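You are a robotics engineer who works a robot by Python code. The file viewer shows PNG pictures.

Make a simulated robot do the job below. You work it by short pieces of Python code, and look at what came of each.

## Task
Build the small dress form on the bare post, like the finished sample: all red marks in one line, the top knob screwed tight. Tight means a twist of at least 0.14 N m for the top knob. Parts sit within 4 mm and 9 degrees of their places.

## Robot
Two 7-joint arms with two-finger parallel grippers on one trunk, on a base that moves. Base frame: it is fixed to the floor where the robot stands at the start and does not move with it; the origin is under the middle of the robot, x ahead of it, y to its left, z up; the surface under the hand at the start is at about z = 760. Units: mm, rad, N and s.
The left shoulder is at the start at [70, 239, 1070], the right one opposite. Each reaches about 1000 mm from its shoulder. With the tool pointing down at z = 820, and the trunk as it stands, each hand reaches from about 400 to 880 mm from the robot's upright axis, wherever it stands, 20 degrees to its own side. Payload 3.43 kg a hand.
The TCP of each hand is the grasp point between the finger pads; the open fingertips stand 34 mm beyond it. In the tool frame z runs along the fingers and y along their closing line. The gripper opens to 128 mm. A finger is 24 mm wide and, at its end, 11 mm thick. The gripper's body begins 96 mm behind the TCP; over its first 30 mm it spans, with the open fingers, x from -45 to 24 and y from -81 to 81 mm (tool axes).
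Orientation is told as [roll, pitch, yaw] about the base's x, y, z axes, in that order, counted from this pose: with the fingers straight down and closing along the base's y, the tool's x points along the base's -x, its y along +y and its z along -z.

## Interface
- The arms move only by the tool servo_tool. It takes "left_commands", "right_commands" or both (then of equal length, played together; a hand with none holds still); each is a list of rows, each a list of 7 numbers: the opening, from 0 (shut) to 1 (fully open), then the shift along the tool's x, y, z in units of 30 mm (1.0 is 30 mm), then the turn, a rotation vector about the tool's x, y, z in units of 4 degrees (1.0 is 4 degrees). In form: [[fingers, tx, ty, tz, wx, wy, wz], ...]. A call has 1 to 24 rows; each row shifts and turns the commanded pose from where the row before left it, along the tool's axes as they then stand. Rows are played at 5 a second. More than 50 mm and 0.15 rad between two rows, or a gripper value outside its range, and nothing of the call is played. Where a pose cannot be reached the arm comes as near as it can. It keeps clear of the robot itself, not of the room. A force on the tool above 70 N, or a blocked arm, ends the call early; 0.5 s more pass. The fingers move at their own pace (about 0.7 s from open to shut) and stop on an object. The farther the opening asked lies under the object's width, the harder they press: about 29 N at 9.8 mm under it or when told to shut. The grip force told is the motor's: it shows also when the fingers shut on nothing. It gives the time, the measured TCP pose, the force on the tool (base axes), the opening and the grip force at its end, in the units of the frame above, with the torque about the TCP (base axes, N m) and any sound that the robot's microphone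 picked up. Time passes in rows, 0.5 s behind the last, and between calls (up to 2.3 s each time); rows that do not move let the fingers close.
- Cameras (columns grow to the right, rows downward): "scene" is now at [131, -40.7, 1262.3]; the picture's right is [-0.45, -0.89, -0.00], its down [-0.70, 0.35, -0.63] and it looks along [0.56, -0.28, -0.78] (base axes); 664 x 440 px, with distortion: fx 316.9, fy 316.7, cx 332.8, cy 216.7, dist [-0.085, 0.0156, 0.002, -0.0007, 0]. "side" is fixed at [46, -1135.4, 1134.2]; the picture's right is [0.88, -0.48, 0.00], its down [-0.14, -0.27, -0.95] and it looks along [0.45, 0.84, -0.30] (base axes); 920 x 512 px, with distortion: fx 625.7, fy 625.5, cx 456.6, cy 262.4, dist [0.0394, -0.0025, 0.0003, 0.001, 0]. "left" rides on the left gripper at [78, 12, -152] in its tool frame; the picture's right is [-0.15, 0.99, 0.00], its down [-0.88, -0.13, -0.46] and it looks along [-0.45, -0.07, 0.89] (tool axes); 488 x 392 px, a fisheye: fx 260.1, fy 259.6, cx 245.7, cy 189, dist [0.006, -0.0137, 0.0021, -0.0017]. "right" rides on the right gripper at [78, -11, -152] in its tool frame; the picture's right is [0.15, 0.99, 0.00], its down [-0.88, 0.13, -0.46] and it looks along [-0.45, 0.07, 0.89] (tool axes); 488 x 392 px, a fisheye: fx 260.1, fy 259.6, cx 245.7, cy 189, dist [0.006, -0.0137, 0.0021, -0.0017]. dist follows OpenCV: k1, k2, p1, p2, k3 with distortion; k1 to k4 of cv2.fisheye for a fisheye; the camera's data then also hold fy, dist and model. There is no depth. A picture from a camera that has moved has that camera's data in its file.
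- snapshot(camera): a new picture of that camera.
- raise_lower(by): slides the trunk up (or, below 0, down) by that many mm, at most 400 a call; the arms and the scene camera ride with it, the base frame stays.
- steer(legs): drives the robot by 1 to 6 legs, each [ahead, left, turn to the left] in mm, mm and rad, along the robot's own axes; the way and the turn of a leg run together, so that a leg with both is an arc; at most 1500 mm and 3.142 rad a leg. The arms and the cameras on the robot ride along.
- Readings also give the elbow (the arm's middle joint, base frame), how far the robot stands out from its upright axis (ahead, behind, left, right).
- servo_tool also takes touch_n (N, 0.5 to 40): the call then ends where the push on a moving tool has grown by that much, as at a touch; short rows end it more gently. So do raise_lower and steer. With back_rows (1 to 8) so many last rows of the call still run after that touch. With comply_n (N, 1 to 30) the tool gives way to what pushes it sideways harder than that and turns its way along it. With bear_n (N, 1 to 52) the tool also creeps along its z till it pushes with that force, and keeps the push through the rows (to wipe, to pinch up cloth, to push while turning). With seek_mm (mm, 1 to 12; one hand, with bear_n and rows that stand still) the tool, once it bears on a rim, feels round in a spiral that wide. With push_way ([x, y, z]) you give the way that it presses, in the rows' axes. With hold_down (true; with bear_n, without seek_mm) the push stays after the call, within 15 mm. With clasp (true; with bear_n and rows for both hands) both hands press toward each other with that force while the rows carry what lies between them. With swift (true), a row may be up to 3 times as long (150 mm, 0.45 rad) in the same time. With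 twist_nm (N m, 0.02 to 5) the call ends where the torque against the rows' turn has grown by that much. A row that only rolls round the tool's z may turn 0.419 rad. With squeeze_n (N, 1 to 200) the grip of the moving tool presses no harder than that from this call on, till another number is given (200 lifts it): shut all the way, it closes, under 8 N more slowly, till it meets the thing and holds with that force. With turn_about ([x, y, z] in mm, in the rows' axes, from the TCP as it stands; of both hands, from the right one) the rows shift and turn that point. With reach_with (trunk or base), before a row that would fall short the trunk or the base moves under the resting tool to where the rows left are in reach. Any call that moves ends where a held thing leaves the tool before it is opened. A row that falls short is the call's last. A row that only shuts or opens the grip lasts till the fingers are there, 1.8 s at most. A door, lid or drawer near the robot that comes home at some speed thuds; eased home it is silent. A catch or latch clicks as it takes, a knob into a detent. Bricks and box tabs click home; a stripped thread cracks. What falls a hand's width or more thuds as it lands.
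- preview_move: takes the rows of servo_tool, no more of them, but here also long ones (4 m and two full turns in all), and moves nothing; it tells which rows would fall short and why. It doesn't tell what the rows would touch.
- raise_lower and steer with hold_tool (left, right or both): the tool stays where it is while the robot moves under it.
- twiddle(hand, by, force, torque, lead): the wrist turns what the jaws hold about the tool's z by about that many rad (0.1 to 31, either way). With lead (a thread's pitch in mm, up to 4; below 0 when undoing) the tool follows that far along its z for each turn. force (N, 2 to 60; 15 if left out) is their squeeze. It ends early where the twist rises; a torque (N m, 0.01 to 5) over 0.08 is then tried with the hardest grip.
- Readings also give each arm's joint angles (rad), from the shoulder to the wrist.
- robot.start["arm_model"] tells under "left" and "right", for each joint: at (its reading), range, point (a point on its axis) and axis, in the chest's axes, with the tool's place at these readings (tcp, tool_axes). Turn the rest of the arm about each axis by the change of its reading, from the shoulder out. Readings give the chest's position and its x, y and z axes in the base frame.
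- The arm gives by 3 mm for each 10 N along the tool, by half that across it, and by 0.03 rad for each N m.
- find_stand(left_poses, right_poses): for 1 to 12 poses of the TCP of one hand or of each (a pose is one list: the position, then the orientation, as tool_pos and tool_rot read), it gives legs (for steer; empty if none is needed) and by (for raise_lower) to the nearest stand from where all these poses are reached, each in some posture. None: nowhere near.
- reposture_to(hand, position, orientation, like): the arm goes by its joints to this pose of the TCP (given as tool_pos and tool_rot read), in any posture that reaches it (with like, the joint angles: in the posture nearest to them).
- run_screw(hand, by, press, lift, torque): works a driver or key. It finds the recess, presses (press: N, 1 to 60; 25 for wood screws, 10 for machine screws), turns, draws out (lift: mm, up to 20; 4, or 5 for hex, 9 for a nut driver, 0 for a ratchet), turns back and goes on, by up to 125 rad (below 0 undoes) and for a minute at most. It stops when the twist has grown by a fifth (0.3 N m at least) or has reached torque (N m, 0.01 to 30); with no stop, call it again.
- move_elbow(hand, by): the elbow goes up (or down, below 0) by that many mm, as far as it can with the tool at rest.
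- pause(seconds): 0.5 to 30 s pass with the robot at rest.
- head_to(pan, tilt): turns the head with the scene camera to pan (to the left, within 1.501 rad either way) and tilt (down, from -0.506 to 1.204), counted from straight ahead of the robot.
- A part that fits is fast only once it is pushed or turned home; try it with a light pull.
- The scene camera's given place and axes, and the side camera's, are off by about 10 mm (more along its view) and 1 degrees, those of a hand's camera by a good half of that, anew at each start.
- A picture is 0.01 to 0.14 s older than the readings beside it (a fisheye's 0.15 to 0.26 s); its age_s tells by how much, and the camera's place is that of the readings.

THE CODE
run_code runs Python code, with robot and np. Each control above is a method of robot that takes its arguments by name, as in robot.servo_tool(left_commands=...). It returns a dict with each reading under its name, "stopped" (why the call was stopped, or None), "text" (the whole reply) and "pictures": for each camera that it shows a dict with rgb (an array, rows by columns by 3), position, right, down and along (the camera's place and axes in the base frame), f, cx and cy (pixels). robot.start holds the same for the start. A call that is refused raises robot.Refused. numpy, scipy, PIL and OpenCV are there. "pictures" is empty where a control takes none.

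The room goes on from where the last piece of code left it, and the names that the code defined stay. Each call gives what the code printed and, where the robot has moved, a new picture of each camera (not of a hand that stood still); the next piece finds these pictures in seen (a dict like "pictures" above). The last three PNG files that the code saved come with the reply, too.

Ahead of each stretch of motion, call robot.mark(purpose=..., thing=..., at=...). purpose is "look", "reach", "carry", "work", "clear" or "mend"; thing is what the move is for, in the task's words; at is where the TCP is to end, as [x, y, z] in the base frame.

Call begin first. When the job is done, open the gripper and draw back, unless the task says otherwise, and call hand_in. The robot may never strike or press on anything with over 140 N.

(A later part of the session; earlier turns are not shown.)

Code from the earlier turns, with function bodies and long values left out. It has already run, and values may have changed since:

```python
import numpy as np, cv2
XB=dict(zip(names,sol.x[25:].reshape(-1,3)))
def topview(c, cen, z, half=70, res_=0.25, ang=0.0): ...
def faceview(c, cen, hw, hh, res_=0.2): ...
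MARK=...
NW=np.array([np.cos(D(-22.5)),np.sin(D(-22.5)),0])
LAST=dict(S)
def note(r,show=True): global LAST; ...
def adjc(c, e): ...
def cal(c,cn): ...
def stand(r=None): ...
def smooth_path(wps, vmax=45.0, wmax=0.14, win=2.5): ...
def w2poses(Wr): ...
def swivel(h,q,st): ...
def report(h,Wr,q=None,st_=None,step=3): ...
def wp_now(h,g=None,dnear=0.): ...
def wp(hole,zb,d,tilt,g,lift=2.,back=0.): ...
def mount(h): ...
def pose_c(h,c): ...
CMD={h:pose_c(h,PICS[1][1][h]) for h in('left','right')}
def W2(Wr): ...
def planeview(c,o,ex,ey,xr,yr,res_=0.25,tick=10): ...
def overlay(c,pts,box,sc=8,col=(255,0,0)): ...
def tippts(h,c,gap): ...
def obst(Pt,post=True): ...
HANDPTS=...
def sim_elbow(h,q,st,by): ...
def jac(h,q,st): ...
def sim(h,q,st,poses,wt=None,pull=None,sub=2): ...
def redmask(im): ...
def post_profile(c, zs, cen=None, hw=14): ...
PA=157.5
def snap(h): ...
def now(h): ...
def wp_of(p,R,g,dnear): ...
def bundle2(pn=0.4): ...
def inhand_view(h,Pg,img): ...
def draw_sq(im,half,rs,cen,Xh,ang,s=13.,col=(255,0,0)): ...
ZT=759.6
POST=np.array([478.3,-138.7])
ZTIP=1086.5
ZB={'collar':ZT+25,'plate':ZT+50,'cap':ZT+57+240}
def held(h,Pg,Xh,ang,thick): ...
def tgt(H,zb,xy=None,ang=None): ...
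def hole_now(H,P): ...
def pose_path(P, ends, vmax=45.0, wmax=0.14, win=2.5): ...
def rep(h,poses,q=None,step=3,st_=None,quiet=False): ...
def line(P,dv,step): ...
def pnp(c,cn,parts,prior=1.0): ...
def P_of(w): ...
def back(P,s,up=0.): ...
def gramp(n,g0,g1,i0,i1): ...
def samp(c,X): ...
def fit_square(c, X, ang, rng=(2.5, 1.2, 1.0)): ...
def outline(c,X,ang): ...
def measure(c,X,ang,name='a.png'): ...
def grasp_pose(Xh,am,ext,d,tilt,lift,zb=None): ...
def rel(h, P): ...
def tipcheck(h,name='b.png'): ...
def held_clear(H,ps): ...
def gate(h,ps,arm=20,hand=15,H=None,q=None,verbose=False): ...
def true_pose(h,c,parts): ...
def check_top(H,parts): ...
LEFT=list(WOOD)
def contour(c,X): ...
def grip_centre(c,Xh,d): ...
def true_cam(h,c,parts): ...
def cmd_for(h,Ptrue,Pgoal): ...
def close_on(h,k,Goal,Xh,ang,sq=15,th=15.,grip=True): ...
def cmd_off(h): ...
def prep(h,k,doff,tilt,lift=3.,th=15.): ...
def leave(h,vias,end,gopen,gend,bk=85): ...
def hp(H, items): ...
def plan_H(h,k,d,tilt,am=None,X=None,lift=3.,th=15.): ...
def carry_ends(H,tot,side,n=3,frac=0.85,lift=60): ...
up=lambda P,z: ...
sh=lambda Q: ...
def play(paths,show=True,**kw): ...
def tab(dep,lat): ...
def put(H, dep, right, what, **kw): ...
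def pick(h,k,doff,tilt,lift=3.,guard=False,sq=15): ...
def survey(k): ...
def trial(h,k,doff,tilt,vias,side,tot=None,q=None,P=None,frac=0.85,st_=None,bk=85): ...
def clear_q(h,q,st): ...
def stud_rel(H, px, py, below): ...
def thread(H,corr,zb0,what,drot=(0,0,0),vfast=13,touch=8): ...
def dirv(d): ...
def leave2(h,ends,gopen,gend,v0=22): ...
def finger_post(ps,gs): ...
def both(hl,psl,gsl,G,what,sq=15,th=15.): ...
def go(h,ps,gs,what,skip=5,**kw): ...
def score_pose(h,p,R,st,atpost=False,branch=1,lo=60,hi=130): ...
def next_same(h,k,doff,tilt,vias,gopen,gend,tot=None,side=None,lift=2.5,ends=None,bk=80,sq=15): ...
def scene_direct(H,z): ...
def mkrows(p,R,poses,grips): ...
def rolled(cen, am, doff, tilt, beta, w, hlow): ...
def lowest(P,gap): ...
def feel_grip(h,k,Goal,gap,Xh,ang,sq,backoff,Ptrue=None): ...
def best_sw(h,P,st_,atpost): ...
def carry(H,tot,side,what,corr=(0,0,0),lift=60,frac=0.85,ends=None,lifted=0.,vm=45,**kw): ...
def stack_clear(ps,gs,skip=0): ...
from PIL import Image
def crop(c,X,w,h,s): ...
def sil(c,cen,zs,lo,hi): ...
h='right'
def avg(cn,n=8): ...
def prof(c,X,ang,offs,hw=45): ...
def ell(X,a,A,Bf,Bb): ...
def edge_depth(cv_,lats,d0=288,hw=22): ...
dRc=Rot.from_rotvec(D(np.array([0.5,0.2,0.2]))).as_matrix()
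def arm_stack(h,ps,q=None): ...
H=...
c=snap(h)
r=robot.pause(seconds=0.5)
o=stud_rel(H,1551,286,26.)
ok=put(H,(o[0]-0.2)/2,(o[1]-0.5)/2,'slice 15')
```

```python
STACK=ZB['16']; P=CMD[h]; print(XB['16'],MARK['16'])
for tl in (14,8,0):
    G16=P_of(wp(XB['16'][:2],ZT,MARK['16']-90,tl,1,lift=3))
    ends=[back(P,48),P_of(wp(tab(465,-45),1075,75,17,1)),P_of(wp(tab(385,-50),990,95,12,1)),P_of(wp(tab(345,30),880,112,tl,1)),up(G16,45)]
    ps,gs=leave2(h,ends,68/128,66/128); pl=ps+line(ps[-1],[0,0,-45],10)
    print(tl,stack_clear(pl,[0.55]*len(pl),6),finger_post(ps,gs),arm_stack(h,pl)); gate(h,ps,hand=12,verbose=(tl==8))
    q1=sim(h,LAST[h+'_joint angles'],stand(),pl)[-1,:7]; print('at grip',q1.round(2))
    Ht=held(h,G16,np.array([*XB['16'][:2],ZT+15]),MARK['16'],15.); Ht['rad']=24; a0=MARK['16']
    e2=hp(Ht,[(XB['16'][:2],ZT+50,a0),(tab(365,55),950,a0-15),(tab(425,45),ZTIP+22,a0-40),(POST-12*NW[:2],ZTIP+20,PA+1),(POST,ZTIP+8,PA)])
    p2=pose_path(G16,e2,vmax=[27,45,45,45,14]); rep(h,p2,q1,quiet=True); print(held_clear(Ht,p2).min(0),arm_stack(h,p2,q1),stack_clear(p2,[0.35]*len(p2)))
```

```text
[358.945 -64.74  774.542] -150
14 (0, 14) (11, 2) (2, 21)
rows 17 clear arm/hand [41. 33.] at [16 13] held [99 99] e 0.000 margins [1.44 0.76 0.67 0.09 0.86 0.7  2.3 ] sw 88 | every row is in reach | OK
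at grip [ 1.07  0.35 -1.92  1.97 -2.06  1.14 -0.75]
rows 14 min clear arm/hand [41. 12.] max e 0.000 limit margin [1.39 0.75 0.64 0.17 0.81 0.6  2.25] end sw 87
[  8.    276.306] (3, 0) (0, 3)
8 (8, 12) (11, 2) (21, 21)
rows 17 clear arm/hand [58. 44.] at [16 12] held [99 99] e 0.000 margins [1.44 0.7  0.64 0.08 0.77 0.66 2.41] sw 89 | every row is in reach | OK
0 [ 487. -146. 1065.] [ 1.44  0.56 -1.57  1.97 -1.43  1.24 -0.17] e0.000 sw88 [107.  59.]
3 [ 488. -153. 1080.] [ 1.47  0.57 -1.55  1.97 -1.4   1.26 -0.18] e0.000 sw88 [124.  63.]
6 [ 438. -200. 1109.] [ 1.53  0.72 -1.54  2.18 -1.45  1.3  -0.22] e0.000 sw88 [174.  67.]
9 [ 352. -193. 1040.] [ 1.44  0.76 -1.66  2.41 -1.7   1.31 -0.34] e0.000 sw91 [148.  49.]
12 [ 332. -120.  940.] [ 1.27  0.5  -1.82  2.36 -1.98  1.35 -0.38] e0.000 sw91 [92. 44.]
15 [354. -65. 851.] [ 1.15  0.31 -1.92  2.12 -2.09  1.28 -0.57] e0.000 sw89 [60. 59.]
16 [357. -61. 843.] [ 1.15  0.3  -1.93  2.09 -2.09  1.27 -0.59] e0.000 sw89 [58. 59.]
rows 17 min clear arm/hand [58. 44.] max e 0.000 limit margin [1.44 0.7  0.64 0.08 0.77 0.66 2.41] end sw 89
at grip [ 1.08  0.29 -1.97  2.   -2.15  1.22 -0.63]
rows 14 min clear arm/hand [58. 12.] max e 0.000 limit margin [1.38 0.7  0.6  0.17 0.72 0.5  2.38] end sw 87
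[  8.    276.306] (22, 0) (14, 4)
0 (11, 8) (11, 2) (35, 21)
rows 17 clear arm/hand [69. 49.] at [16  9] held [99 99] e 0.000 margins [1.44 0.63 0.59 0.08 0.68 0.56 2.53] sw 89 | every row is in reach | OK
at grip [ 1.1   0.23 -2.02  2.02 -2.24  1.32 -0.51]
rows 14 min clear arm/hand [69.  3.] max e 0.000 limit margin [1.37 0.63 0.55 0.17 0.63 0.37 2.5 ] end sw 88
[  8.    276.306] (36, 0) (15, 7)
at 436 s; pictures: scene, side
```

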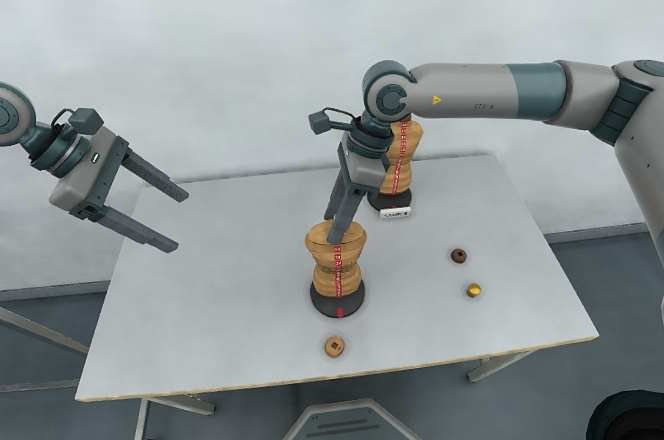

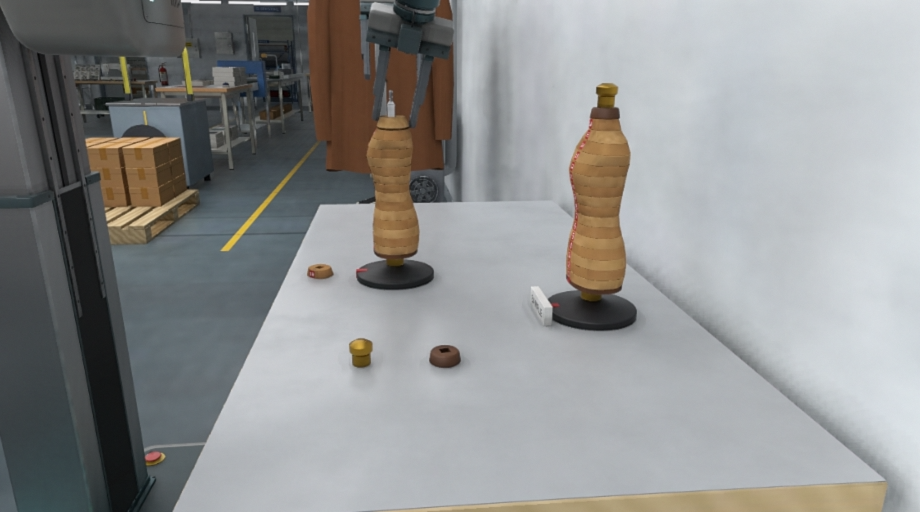

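```python
for tl in (7,4):
    G16=P_of(wp(XB['16'][:2],ZT,MARK['16']-90,tl,1,lift=3))
    ends=[back(P,45),P_of(wp(tab(492,32),1112,70,16,1)),P_of(wp(tab(385,62),1090,92,9,1)),P_of(wp(tab(342,80),970,118,tl-2,1)),up(G16,45)]
    ps,gs=leave2(h,ends,68/128,66/128); pl=ps+line(ps[-1],[0,0,-45],10)
    print(tl,stack_clear(pl,[0.55]*len(pl),6),finger_post(ps,gs),arm_stack(h,pl)); gate(h,ps,hand=12,verbose=(tl==7))
    q1=sim(h,LAST[h+'_joint angles'],stand(),pl)[-1,:7]; print('at grip',q1.round(2))
    Ht=held(h,G16,np.array([*XB['16'][:2],ZT+15]),MARK['16'],15.); Ht['rad']=24; a0=MARK['16']
    e2=hp(Ht,[(tab(350,79),ZT+50,a0),(tab(345,78),960,a0-5),(tab(415,62),ZTIP+24,a0-38),(POST-12*NW[:2],ZTIP+20,PA+1),(POST,ZTIP+8,PA)])
    p2=pose_path(G16,e2,vmax=[27,45,45,45,14]); rep(h,p2,q1,quiet=True); print(held_clear(Ht,p2).min(0),arm_stack(h,p2,q1),stack_clear(p2,[0.35]*len(p2)))
print(HANDPTS.round())
```

```text
7 (23, 17) (11, 2) (23, 22)
rows 18 clear arm/hand [59. 17.] at [17  8] held [99 99] e 0.000 margins [1.33 0.64 0.55 0.14 0.77 0.62 2.48] sw 94 | every row is in reach | OK
0 [ 487. -146. 1065.] [ 1.44  0.56 -1.57  1.97 -1.43  1.24 -0.17] e0.000 sw88 [107.  59.]
3 [ 488. -153. 1081.] [ 1.47  0.57 -1.55  1.97 -1.4   1.26 -0.18] e0.000 sw88 [125.  62.]
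6 [ 459. -151. 1139.] [ 1.61  0.57 -1.53  2.16 -1.46  1.33 -0.07] e0.000 sw89 [180.  60.]
9 [ 382.  -88. 1113.] [ 1.62  0.39 -1.59  2.35 -1.54  1.38 -0.07] e0.000 sw92 [171.  44.]
12 [ 349.  -56. 1008.] [ 1.46  0.25 -1.8   2.35 -1.8   1.38 -0.28] e0.000 sw94 [118.  79.]
15 [354. -59. 879.] [ 1.26  0.26 -1.98  2.17 -2.05  1.26 -0.47] e0.000 sw94 [68. 66.]
17 [357. -61. 843.] [ 1.21  0.26 -2.01  2.09 -2.09  1.21 -0.52] e0.000 sw94 [59. 62.]
rows 18 min clear arm/hand [59. 17.] max e 0.000 limit margin [1.33 0.64 0.55 0.14 0.77 0.62 2.48] end sw 94
at grip [ 1.15  0.25 -2.05  2.   -2.15  1.16 -0.56]
rows 15 min clear arm/hand [60. 24.] max e 0.000 limit margin [1.29 0.66 0.52 0.17 0.72 0.57 2.45] end sw 93
[  8.    276.306] (25, 0) (24, 0)
4 (32, 18) (11, 2) (29, 23)
rows 19 clear arm/hand [63. 18.] at [18  8] held [99 99] e 0.000 margins [1.33 0.62 0.53 0.14 0.74 0.6  2.54] sw 95 | every row is in reach | OK
at grip [ 1.16  0.22 -2.08  2.01 -2.19  1.2  -0.5 ]
rows 15 min clear arm/hand [65. 24.] max e 0.000 limit margin [1.28 0.62 0.49 0.17 0.68 0.53 2.51] end sw 93
[  8.    276.306] (31, 0) (31, 8)
[[ -24.  -85.  -96.]
 [ -24.  -85. -126.]
 [ -24.  -85. -160.]
 [ -24.  -40.  -96.]
 [ -24.  -40. -126.]
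 [ -24.  -40. -160.]
 [ -24.    0.  -96.]
 [ -24.    0. -126.]
 [ -24.    0. -160.]
 [ -24.   40.  -96.]
 [ -24.   40. -126.]
 [ -24.   40. -160.]
 [ -24.   85.  -96.]
 [ -24.   85. -126.]
 [ -24.   85. -160.]
 [  24.  -85.  -96.]
 [  24.  -85. -126.]
 [  24.  -85. -160.]
 [  24.  -40.  -96.]
 [  24.  -40. -126.]
 [  24.  -40. -160.]
 [  24.    0.  -96.]
 [  24.    0. -126.]
 [  24.    0. -160.]
 [  24.   40.  -96.]
 [  24.   40. -126.]
 [  24.   40. -160.]
 [  24.   85.  -96.]
 [  24.   85. -126.]
 [  24.   85. -160.]
 [ -45.  -40.  -96.]
 [ -45.  -40. -126.]
 [ -45.  -40. -160.]
 [ -45.    0.  -96.]
 [ -45.    0. -126.]
 [ -45.    0. -160.]
 [ -45.   40.  -96.]
 [ -45.   40. -126.]
 [ -45.   40. -160.]
 [  66.  -25. -158.]
 [  66.  -12. -158.]
 [  66.    0. -158.]
 [  66.   12. -158.]
 [  66.   25. -158.]
 [  90.  -25. -146.]
 [  90.  -12. -146.]
 [  90.    0. -146.]
 [  90.   12. -146.]
 [  90.   25. -146.]
 [ 101.  -25. -168.]
 [ 101.  -12. -168.]
 [ 101.    0. -168.]
 [ 101.   12. -168.]
 [ 101.   25. -168.]
 [ -12.  -80.   34.]
 [ -12.  -80.  -30.]
 [ -12.   80.   34.]
 [ -12.   80.  -30.]
 [  12.  -80.   34.]
 [  12.  -80.  -30.]
 [  12.   80.   34.]
 [  12.   80.  -30.]]
at 436 s; pictures: scene, side
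```

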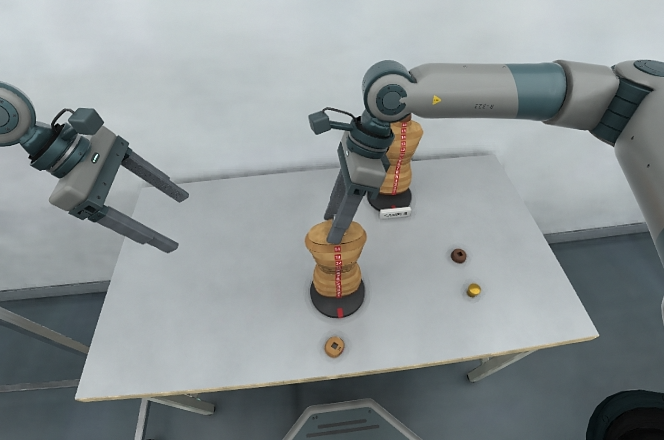

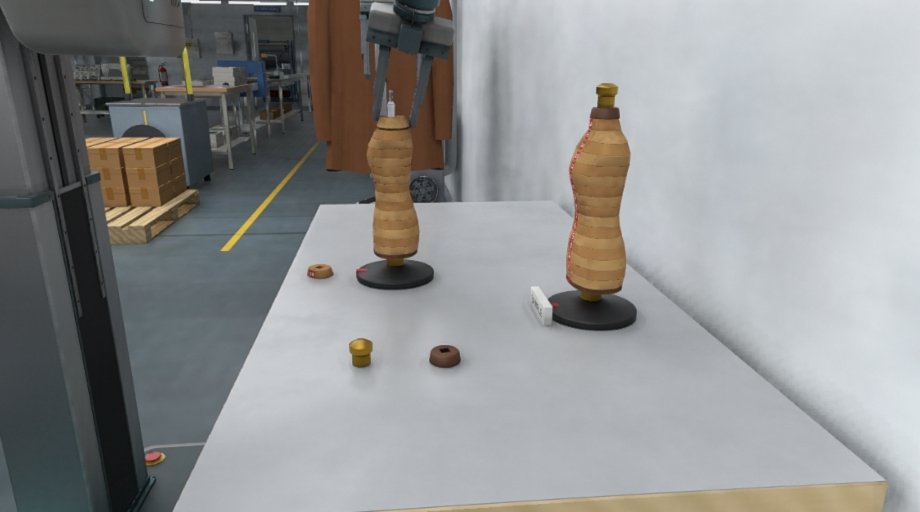

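```python
tl=5; G16=P_of(wp(XB['16'][:2],ZT,MARK['16']-90,tl,1,lift=3))
ends=[back(P,45),P_of(wp(tab(494,32),1116,70,16,1)),P_of(wp(tab(385,62),1096,92,9,1)),P_of(wp(tab(342,80),970,118,tl-2,1)),up(G16,45)]
ps,gs=leave2(h,ends,70/128,66/128)
robot.mark(purpose='clear',thing='slice 15',at=ends[0][0].round().tolist())
print(go(h,ps,gs,'slice 16',skip=6))
c=snap(h); Pt=pose_c(h,c); cv_=inhand_view(h,Pt,c['rgb']); o16=measure(cv_,XB['16'],MARK['16'],'b.png')
Image.fromarray(faceview(cal(snap('side'),'side'),(*POST,1050),66,55,0.15)).save('a.png')
```

```text
stack (29, 18) fingers (12, 2)
rows 19 clear arm/hand [61. 23.] at [18  8] held [99 99] e 0.000 margins [1.32 0.62 0.53 0.14 0.75 0.61 2.52] sw 95 | every row is in reach | OK
r t 440.2 [357.2 -61.  843.8] err [ 1.3 -1.5  1.2] [-0.4 -0.  -0.3] F [-1.0, -1.0, -0.8] gap 66.5 sw 95
True
hole [360.6  -65.45 774.54] ang -153.8 size (np.float64(12.86), np.float64(12.48)) | outline ang -155.2 back/front/right/left [-21.   19.7 -26.9  19.9] | blob (array([360.62, -65.48]), np.float64(26.9))
at 440 s; pictures: scene, right, side, b.png, a.png
```

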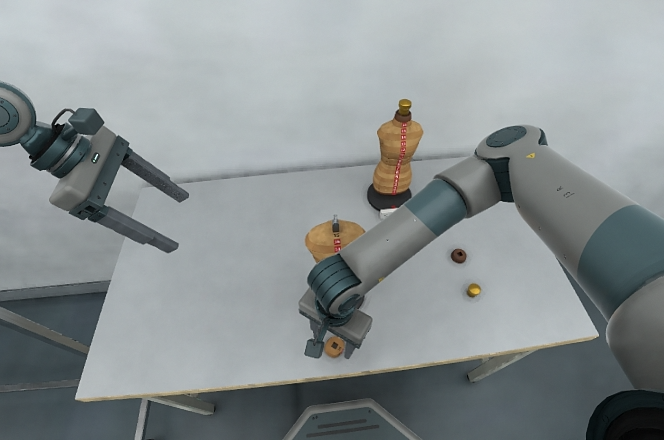

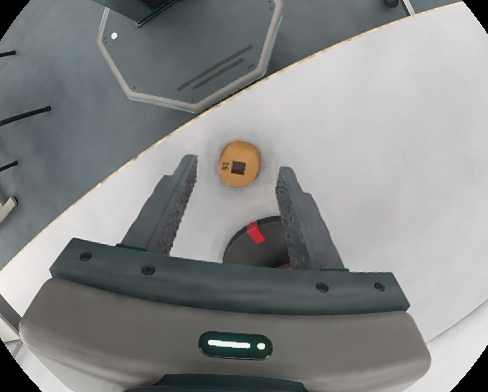

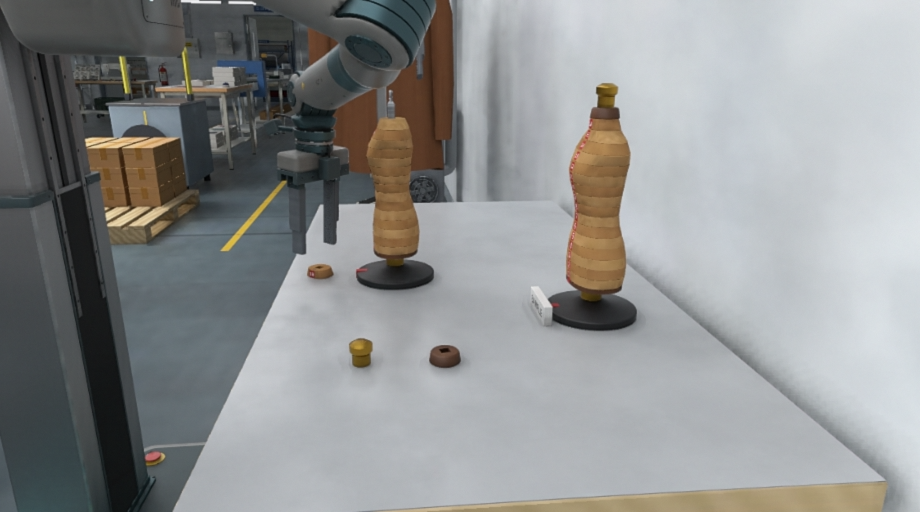

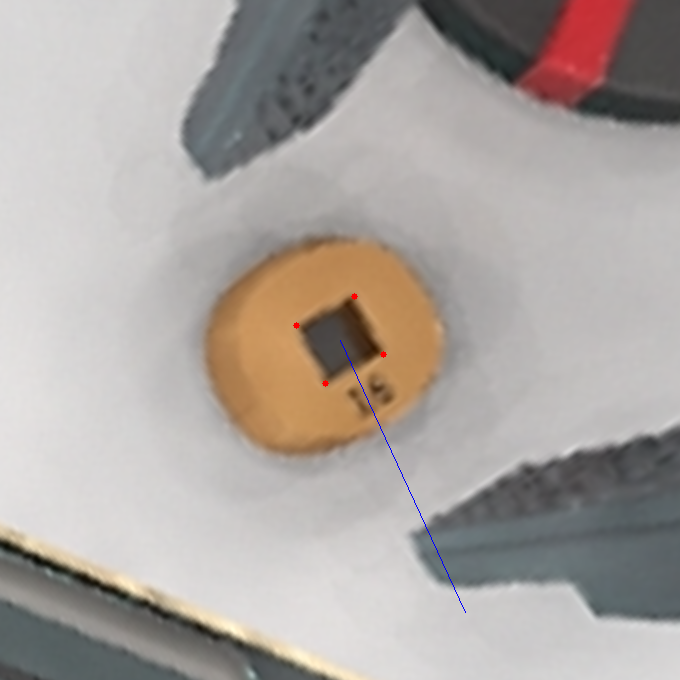

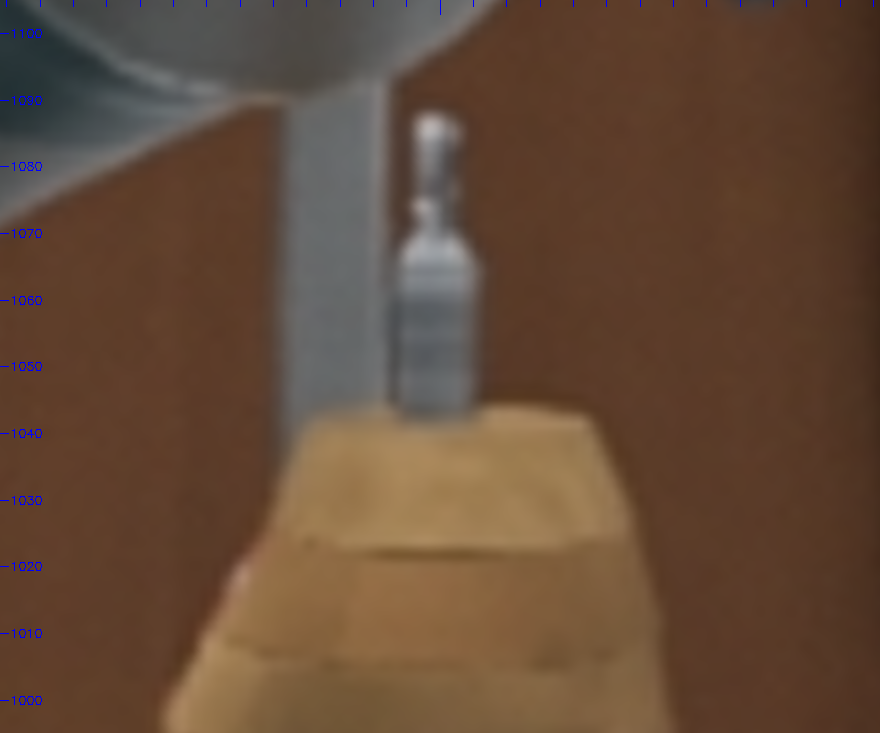

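```python
X16=o16[0]; a16=-153.5; d16=a16-90
cen=X16[:2]-1.3*dirv(a16)-7*dirv(d16)
G16=P_of(wp(cen,ZT,d16,5,1,lift=3)); Gc=cmd_for(h,Pt,G16)
p0=pose_path(CMD[h],[up(Gc,16),Gc],vmax=[14,6],wmax=0.07,win=1.5)
print(arm_stack(h,p0),stack_clear(p0,[0.5]*len(p0)))
if gate(h,p0,hand=12):
    robot.mark(purpose='reach',thing='slice 16',at=Gc[0].round().tolist())
    r=play({h:(p0,gramp(len(p0),66/128,56/128,0,3))},touch_n=4)
    if r['stopped'] is None:
        r=play({h:([Gc],[0.])},squeeze_n=14); gp=r['right_finger_gap']; print(r['right_gripper_force'])
        c=snap(h); X2,a1,a2,ext=measure(inhand_view(h,G16,c['rgb']),X16,a16,'b.png')
```

```text
(23, 6) (21, 4)
rows 7 clear arm/hand [59. 60.] at [3 6] held [99 99] e 0.000 margins [1.75 0.64 0.5  0.42 0.69 0.78 2.52] sw 94 | every row is in reach | OK
r t 442.7 [361.2 -65.7 796.7] err [-0.1 -2.4  0.4] [-0.4  0.2 -0.3] F [0.3, 0.3, 0.1] gap 56.6 sw 94
r t 443.9 [361.3 -65.5 796.9] err [-0.  -2.2  0.6] [-0.5 -0.2 -0.3] F [-0.6, -0.1, 0.6] gap 40.8 sw 94
11.6
hole [361.42 -65.6  774.54] ang -152.1 size (np.float64(13.22), np.float64(12.83)) | outline ang -156.8 back/front/right/left [-20.7  19.7 -27.6  20.3] | blob (array([361.47, -65.52]), np.float64(28.3))
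at 444 s; pictures: scene, right, side, b.png
```

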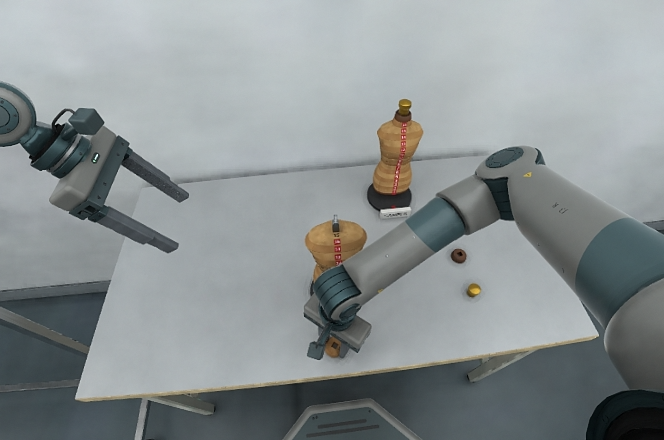

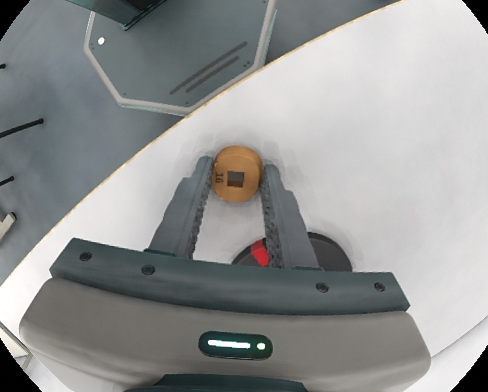

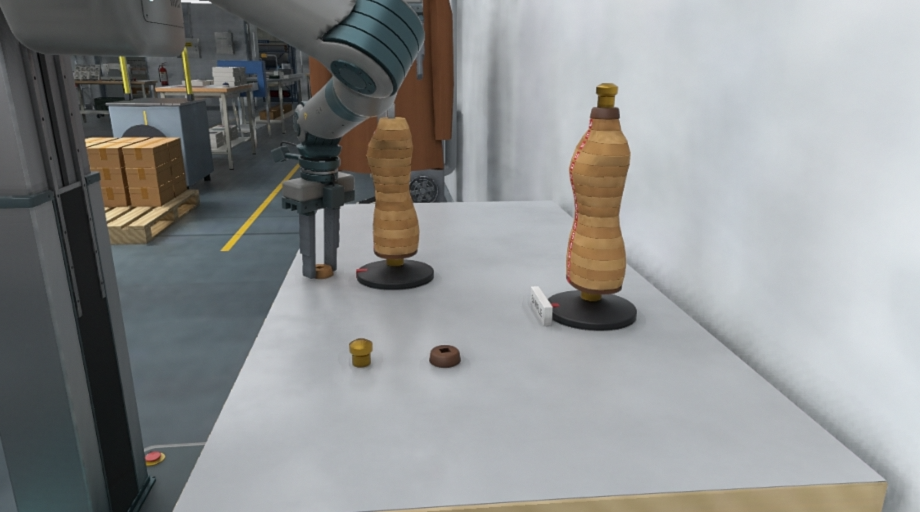

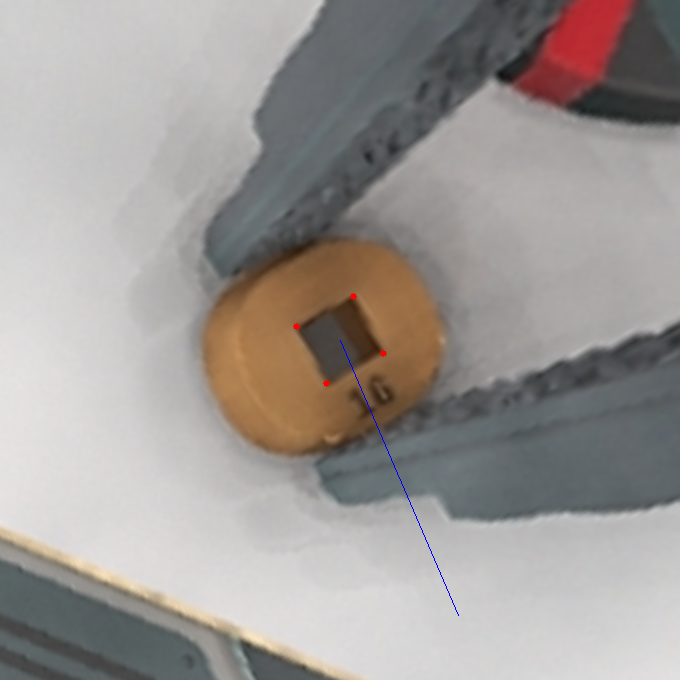

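```python
H=held(h,G16,X2,-152.7,15.); H['a1']=a1; H['rad']=24.; H['img']=c['rgb']; H['seat']=ZB['16']+0.5; H['g']=(gp-6)/128
LEFT.remove('16'); a0=H['ang']+360
e2=hp(H,[(tab(349,79),ZT+50,a0),(tab(343,78),960,a0-5),(tab(412,62),ZTIP+26,a0-36),(POST-12*NW[:2],ZTIP+20,PA+1),(POST,ZTIP+8,PA)])
e2=[(p,dRc@R) for p,R in e2]
p2=pose_path(CMD[h],e2,vmax=[24,40,40,40,14]); cl=(arm_stack(h,p2),stack_clear(p2,[0.35]*len(p2))); print(cl)
if cl[0][0]>18 and cl[1][0]>15:
    Ptop=carry(H,0,None,'slice 16',corr=(0.3,-1.5,0),ends=e2,vm=40)
    r=robot.pause(seconds=0.5); note(r,False); Ptop=check_top(H,LEFT)
```

```text
((25, 0), (22, 0))
rows 16 clear arm/hand [60. 20.] at [ 0 10] held [  8. 275.] e 0.000 margins [1.29 0.65 0.51 0.16 0.69 0.54 2.52] sw 93 | every row is in reach | OK
rows 2 clear arm/hand [120.  71.] at [1 1] held [99 99] e 0.000 margins [1.35 0.83 0.92 0.43 1.26 0.57 2.91] sw 93 | every row | OK
r t 447.5 [ 478.1 -142.2 1135.3] err [-0.9 -1.2  2.8] [-0.4  0.  -0.2] F [1.0, 0.0, 1.0] gap 40.8 sw 93
n 0 hole bottom [ 476.99 -141.95 1096.76] off [-1.31 -3.25] ang 157.5 tilt [ 0.22 -0.05] raw off [-1.31 -3.25]
pnp depth 0.04 right 3.51
n 0 hole bottom [ 477.06 -141.77 1096.55] off [-1.24 -3.07] ang 157.5 tilt [ 0.21 -0.05] raw off [-1.24 -3.07]
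at 448 s; pictures: scene, right, side, a.png
```

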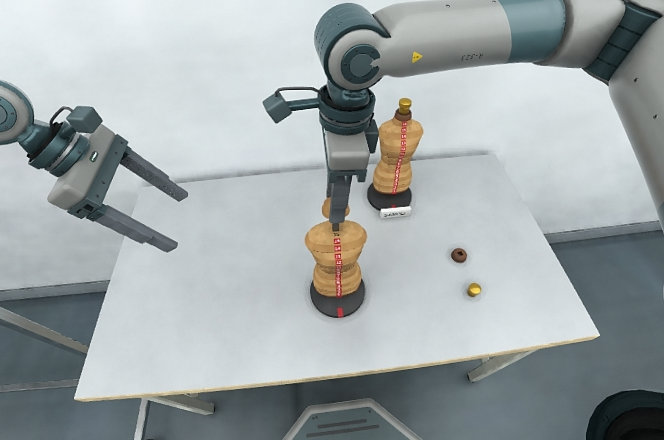

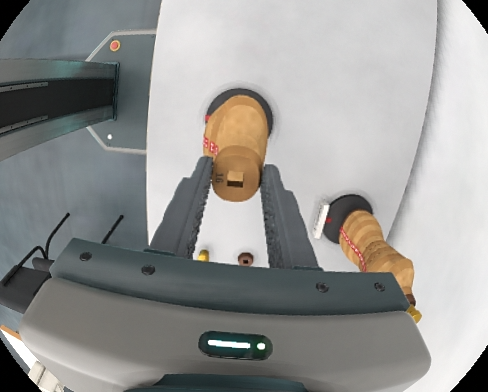

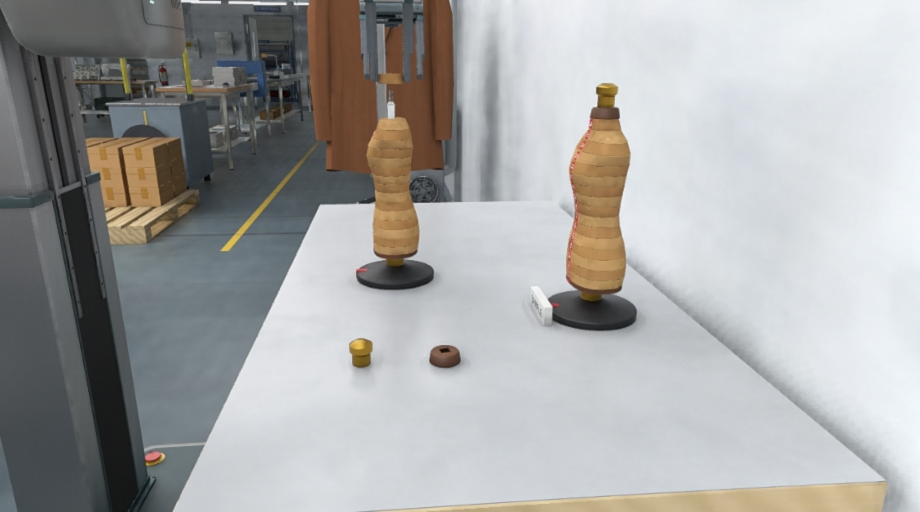

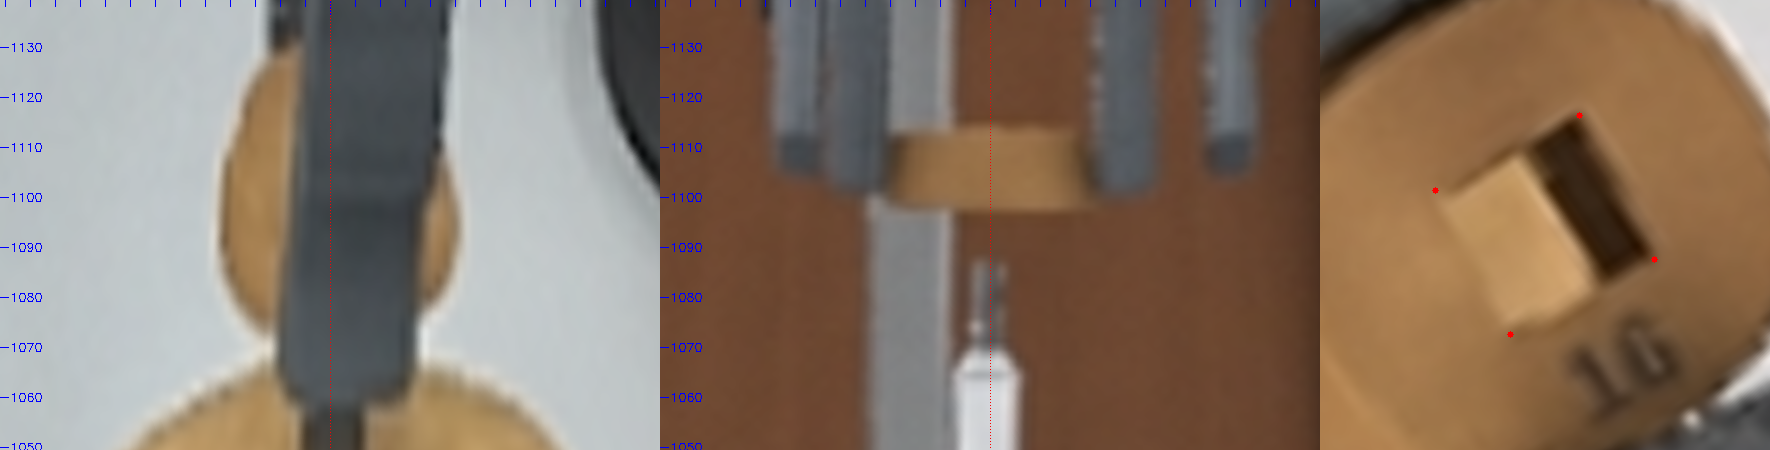

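```python
H['hb'][2]=1097.5
ok=put(H,0.0,1.4,'slice 16'); print(ok)
Image.fromarray(faceview(cal(snap('side'),'side'),(*POST,1060),66,55,0.15)).save('a.png')
```

```text
r t 451.0 [ 478.9 -141.2 1080.6] err [-0.6 -1.5  1.2] [-0.5 -0.1 -0.2] F [-1.0, -1.8, 0.9] gap 40.8 sw 93
r t 452.2 [ 479.6 -140.4 1078.2] err [ 0.2 -0.6  1.1] [-0.5 -0.1 -0.2] F [-0.7, -0.5, 0.8] gap 40.8 sw 93
NOTE stopped in row 2 (right hand): the force on the tool changed by as much as  {}
seat: underside 1039.7, expected 1042.1 n 0 xy [ 0.2 -0.3]
True
at 452 s; pictures: scene, right, side, a.png
```

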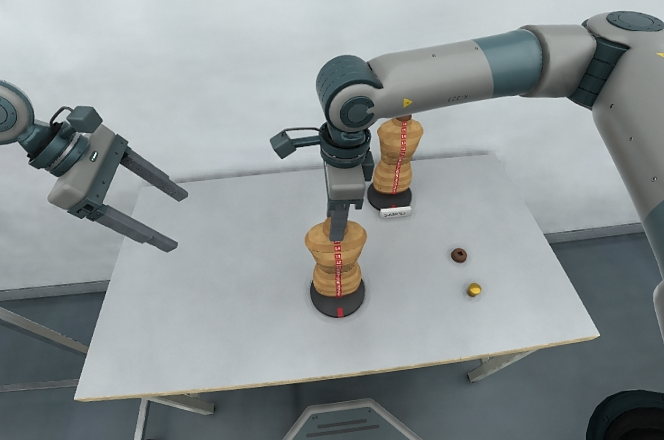

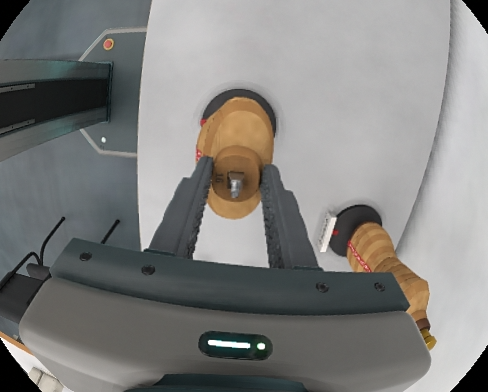

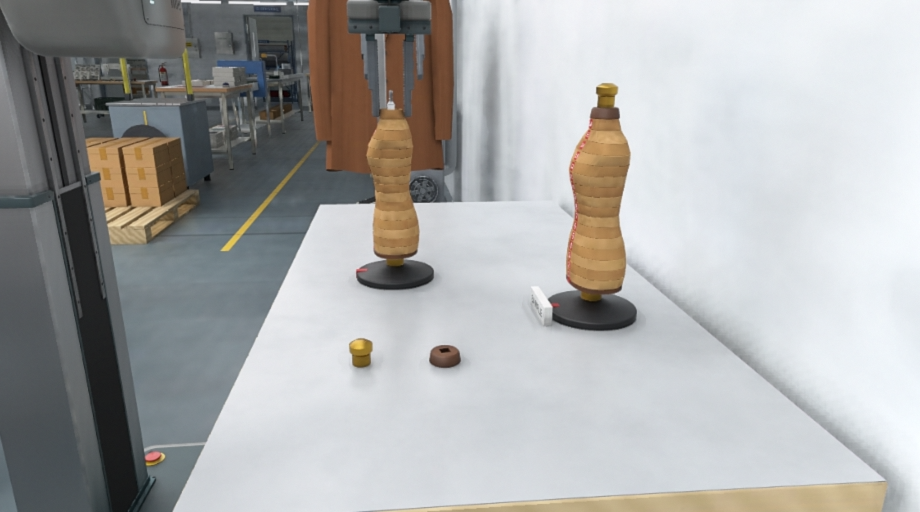

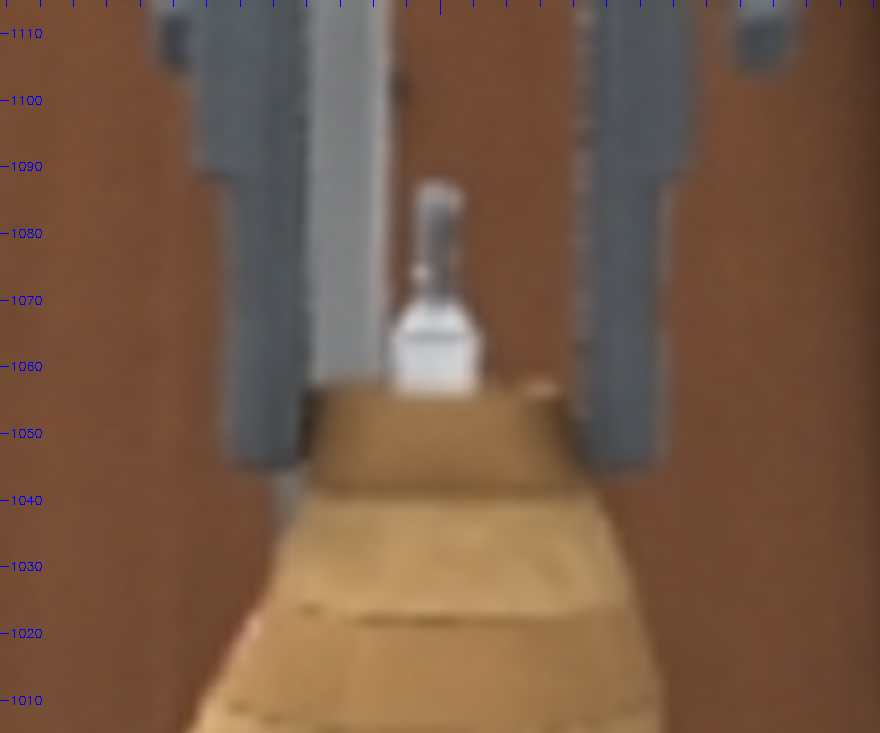

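```python
STACK=ZB['cap']; P=CMD[h]
Xc=np.array([400,-480,ZT+15.]); Gcap=P_of(wp(Xc[:2]-4*dirv(82),ZT,82,18,1,lift=3))
ends=[back(P,32),P_of(wp(tab(503,-45),1072,71,10,1)),P_of(wp(tab(535,-215),930,78,16,1)),up(Gcap,45)]
ps,gs=leave2(h,ends,62/128,64/128)
print(arm_stack(h,ps))
robot.mark(purpose='clear',thing='slice 16',at=ends[0][0].round().tolist())
print(go(h,ps,gs,'dark cap',skip=5))
c=snap(h); Pt=pose_c(h,c); cv_=inhand_view(h,Pt,c['rgb'])
Image.fromarray(np.clip(topview(cv_,Xc,Xc[2],40,0.1).astype(float)*1.8,0,255).astype(np.uint8)).save('b.png')
```

```text
(168, 0)
stack (18, 5) fingers (21, 3)
rows 17 clear arm/hand [117.  70.] at [0 4] held [99 99] e 0.000 margins [1.35 0.82 0.86 0.35 1.26 0.59 1.61] sw 105 | every row is in reach | OK
r t 457.2 [ 398.9 -488.2  848.1] err [-0.2 -2.1  4.5] [-0.3 -0.3 -0.5] F [-0.9, 0.2, 0.7] gap 64.3 sw 105
True
at 457 s; pictures: scene, right, side, b.png
```

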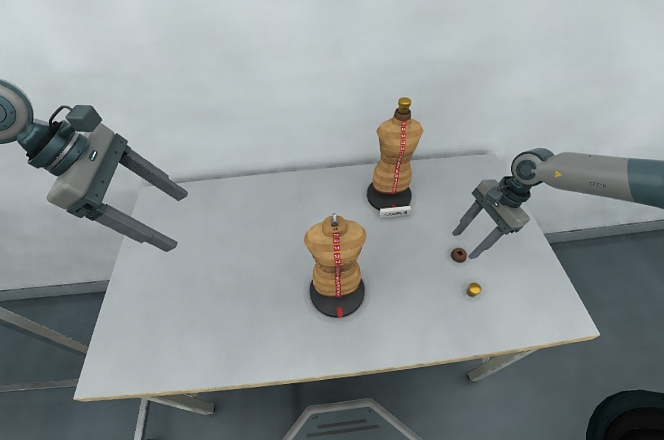

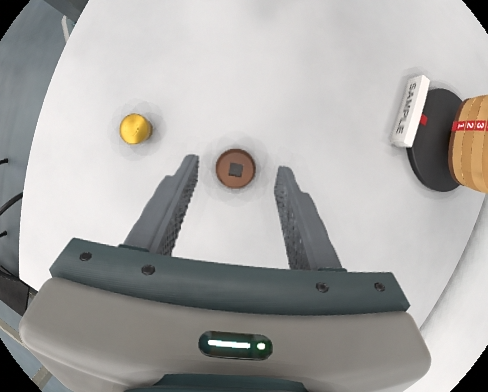

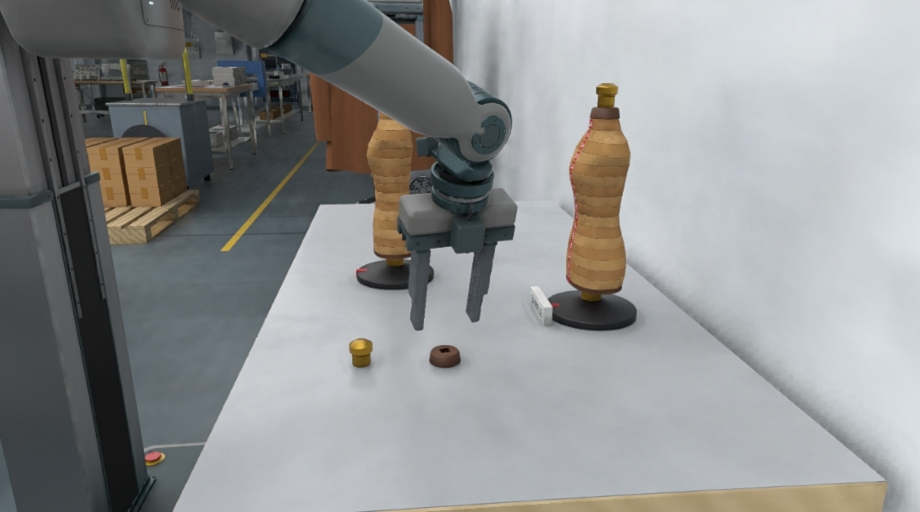

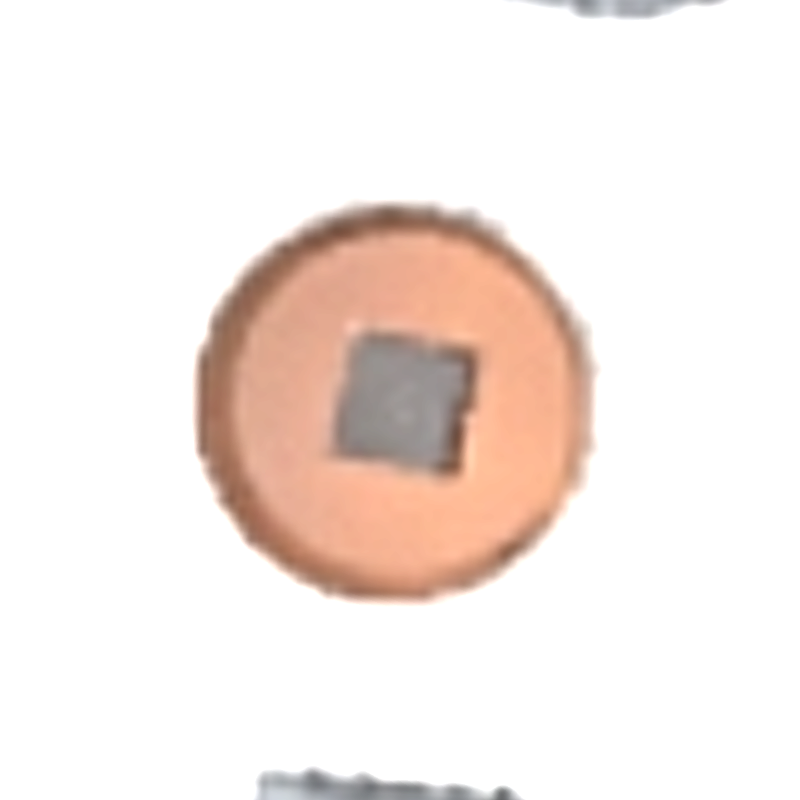

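```python
Xc,ac,sz=fit_square(cv_,[399.8,-480.6,ZT+15],-8.5+180); print(Xc.round(2),ac,sz)
dc=ac-90; Gcap=P_of(wp(Xc[:2]-4*dirv(dc),ZT,dc,18,1,lift=2.5)); Gc=cmd_for(h,Pt,Gcap); print((Gc[0]-Gcap[0]).round(1))
p0=pose_path(CMD[h],[up(Gc,16),Gc],vmax=[14,6],wmax=0.07,win=1.5)
if gate(h,p0,hand=12):
    robot.mark(purpose='reach',thing='dark cap',at=Gc[0].round().tolist())
    r=play({h:(p0,gramp(len(p0),64/128,54/128,0,3))},touch_n=4)
    if r['stopped'] is None:
        r=play({h:([Gc],[0.])},squeeze_n=12); gp=r['right_finger_gap']; print(r['right_gripper_force'])
        c=snap(h); cv2_=inhand_view(h,Gcap,c['rgb']); X2,a1,sz=fit_square(cv2_,Xc,ac); print(X2.round(2),a1,sz)
        im=draw_sq(np.clip(topview(cv2_,X2,X2[2],34,0.1).astype(float)*1.5,0,255).astype(np.uint8),34,0.1,X2,X2,a1); Image.fromarray(im).save('b.png')
        Image.fromarray(crop(cal(snap('side'),'side'),[*Xc[:2],775],80,60,10)).save('a.png')
```

```text
[ 399.83 -480.53  774.6 ] 168.79028059528235 (np.float64(13.12), np.float64(13.12))
[ 1.   2.6 -4. ]
rows 7 clear arm/hand [200. 137.] at [0 6] held [99 99] e 0.000 margins [1.82 1.38 0.85 0.94 1.4  1.01 1.61] sw 107 | every row is in reach | OK
r t 459.7 [ 399.5 -485.6  798.9] err [-0.1 -1.7  4.7] [-0.5 -0.2 -0.2] F [-0.4, 0.5, 0.0] gap 54.0 sw 107
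r t 461.1 [ 398.9 -486.2  798.9] err [-0.8 -2.3  4.7] [-0.3 -0.1 -0.3] F [-0.3, 0.1, -0.3] gap 39.4 sw 107
10.9
[ 399.88 -479.99  774.6 ] 168.18345789399615 (np.float64(11.64), np.float64(12.89))
at 461 s; pictures: scene, right, side, b.png, a.png
```

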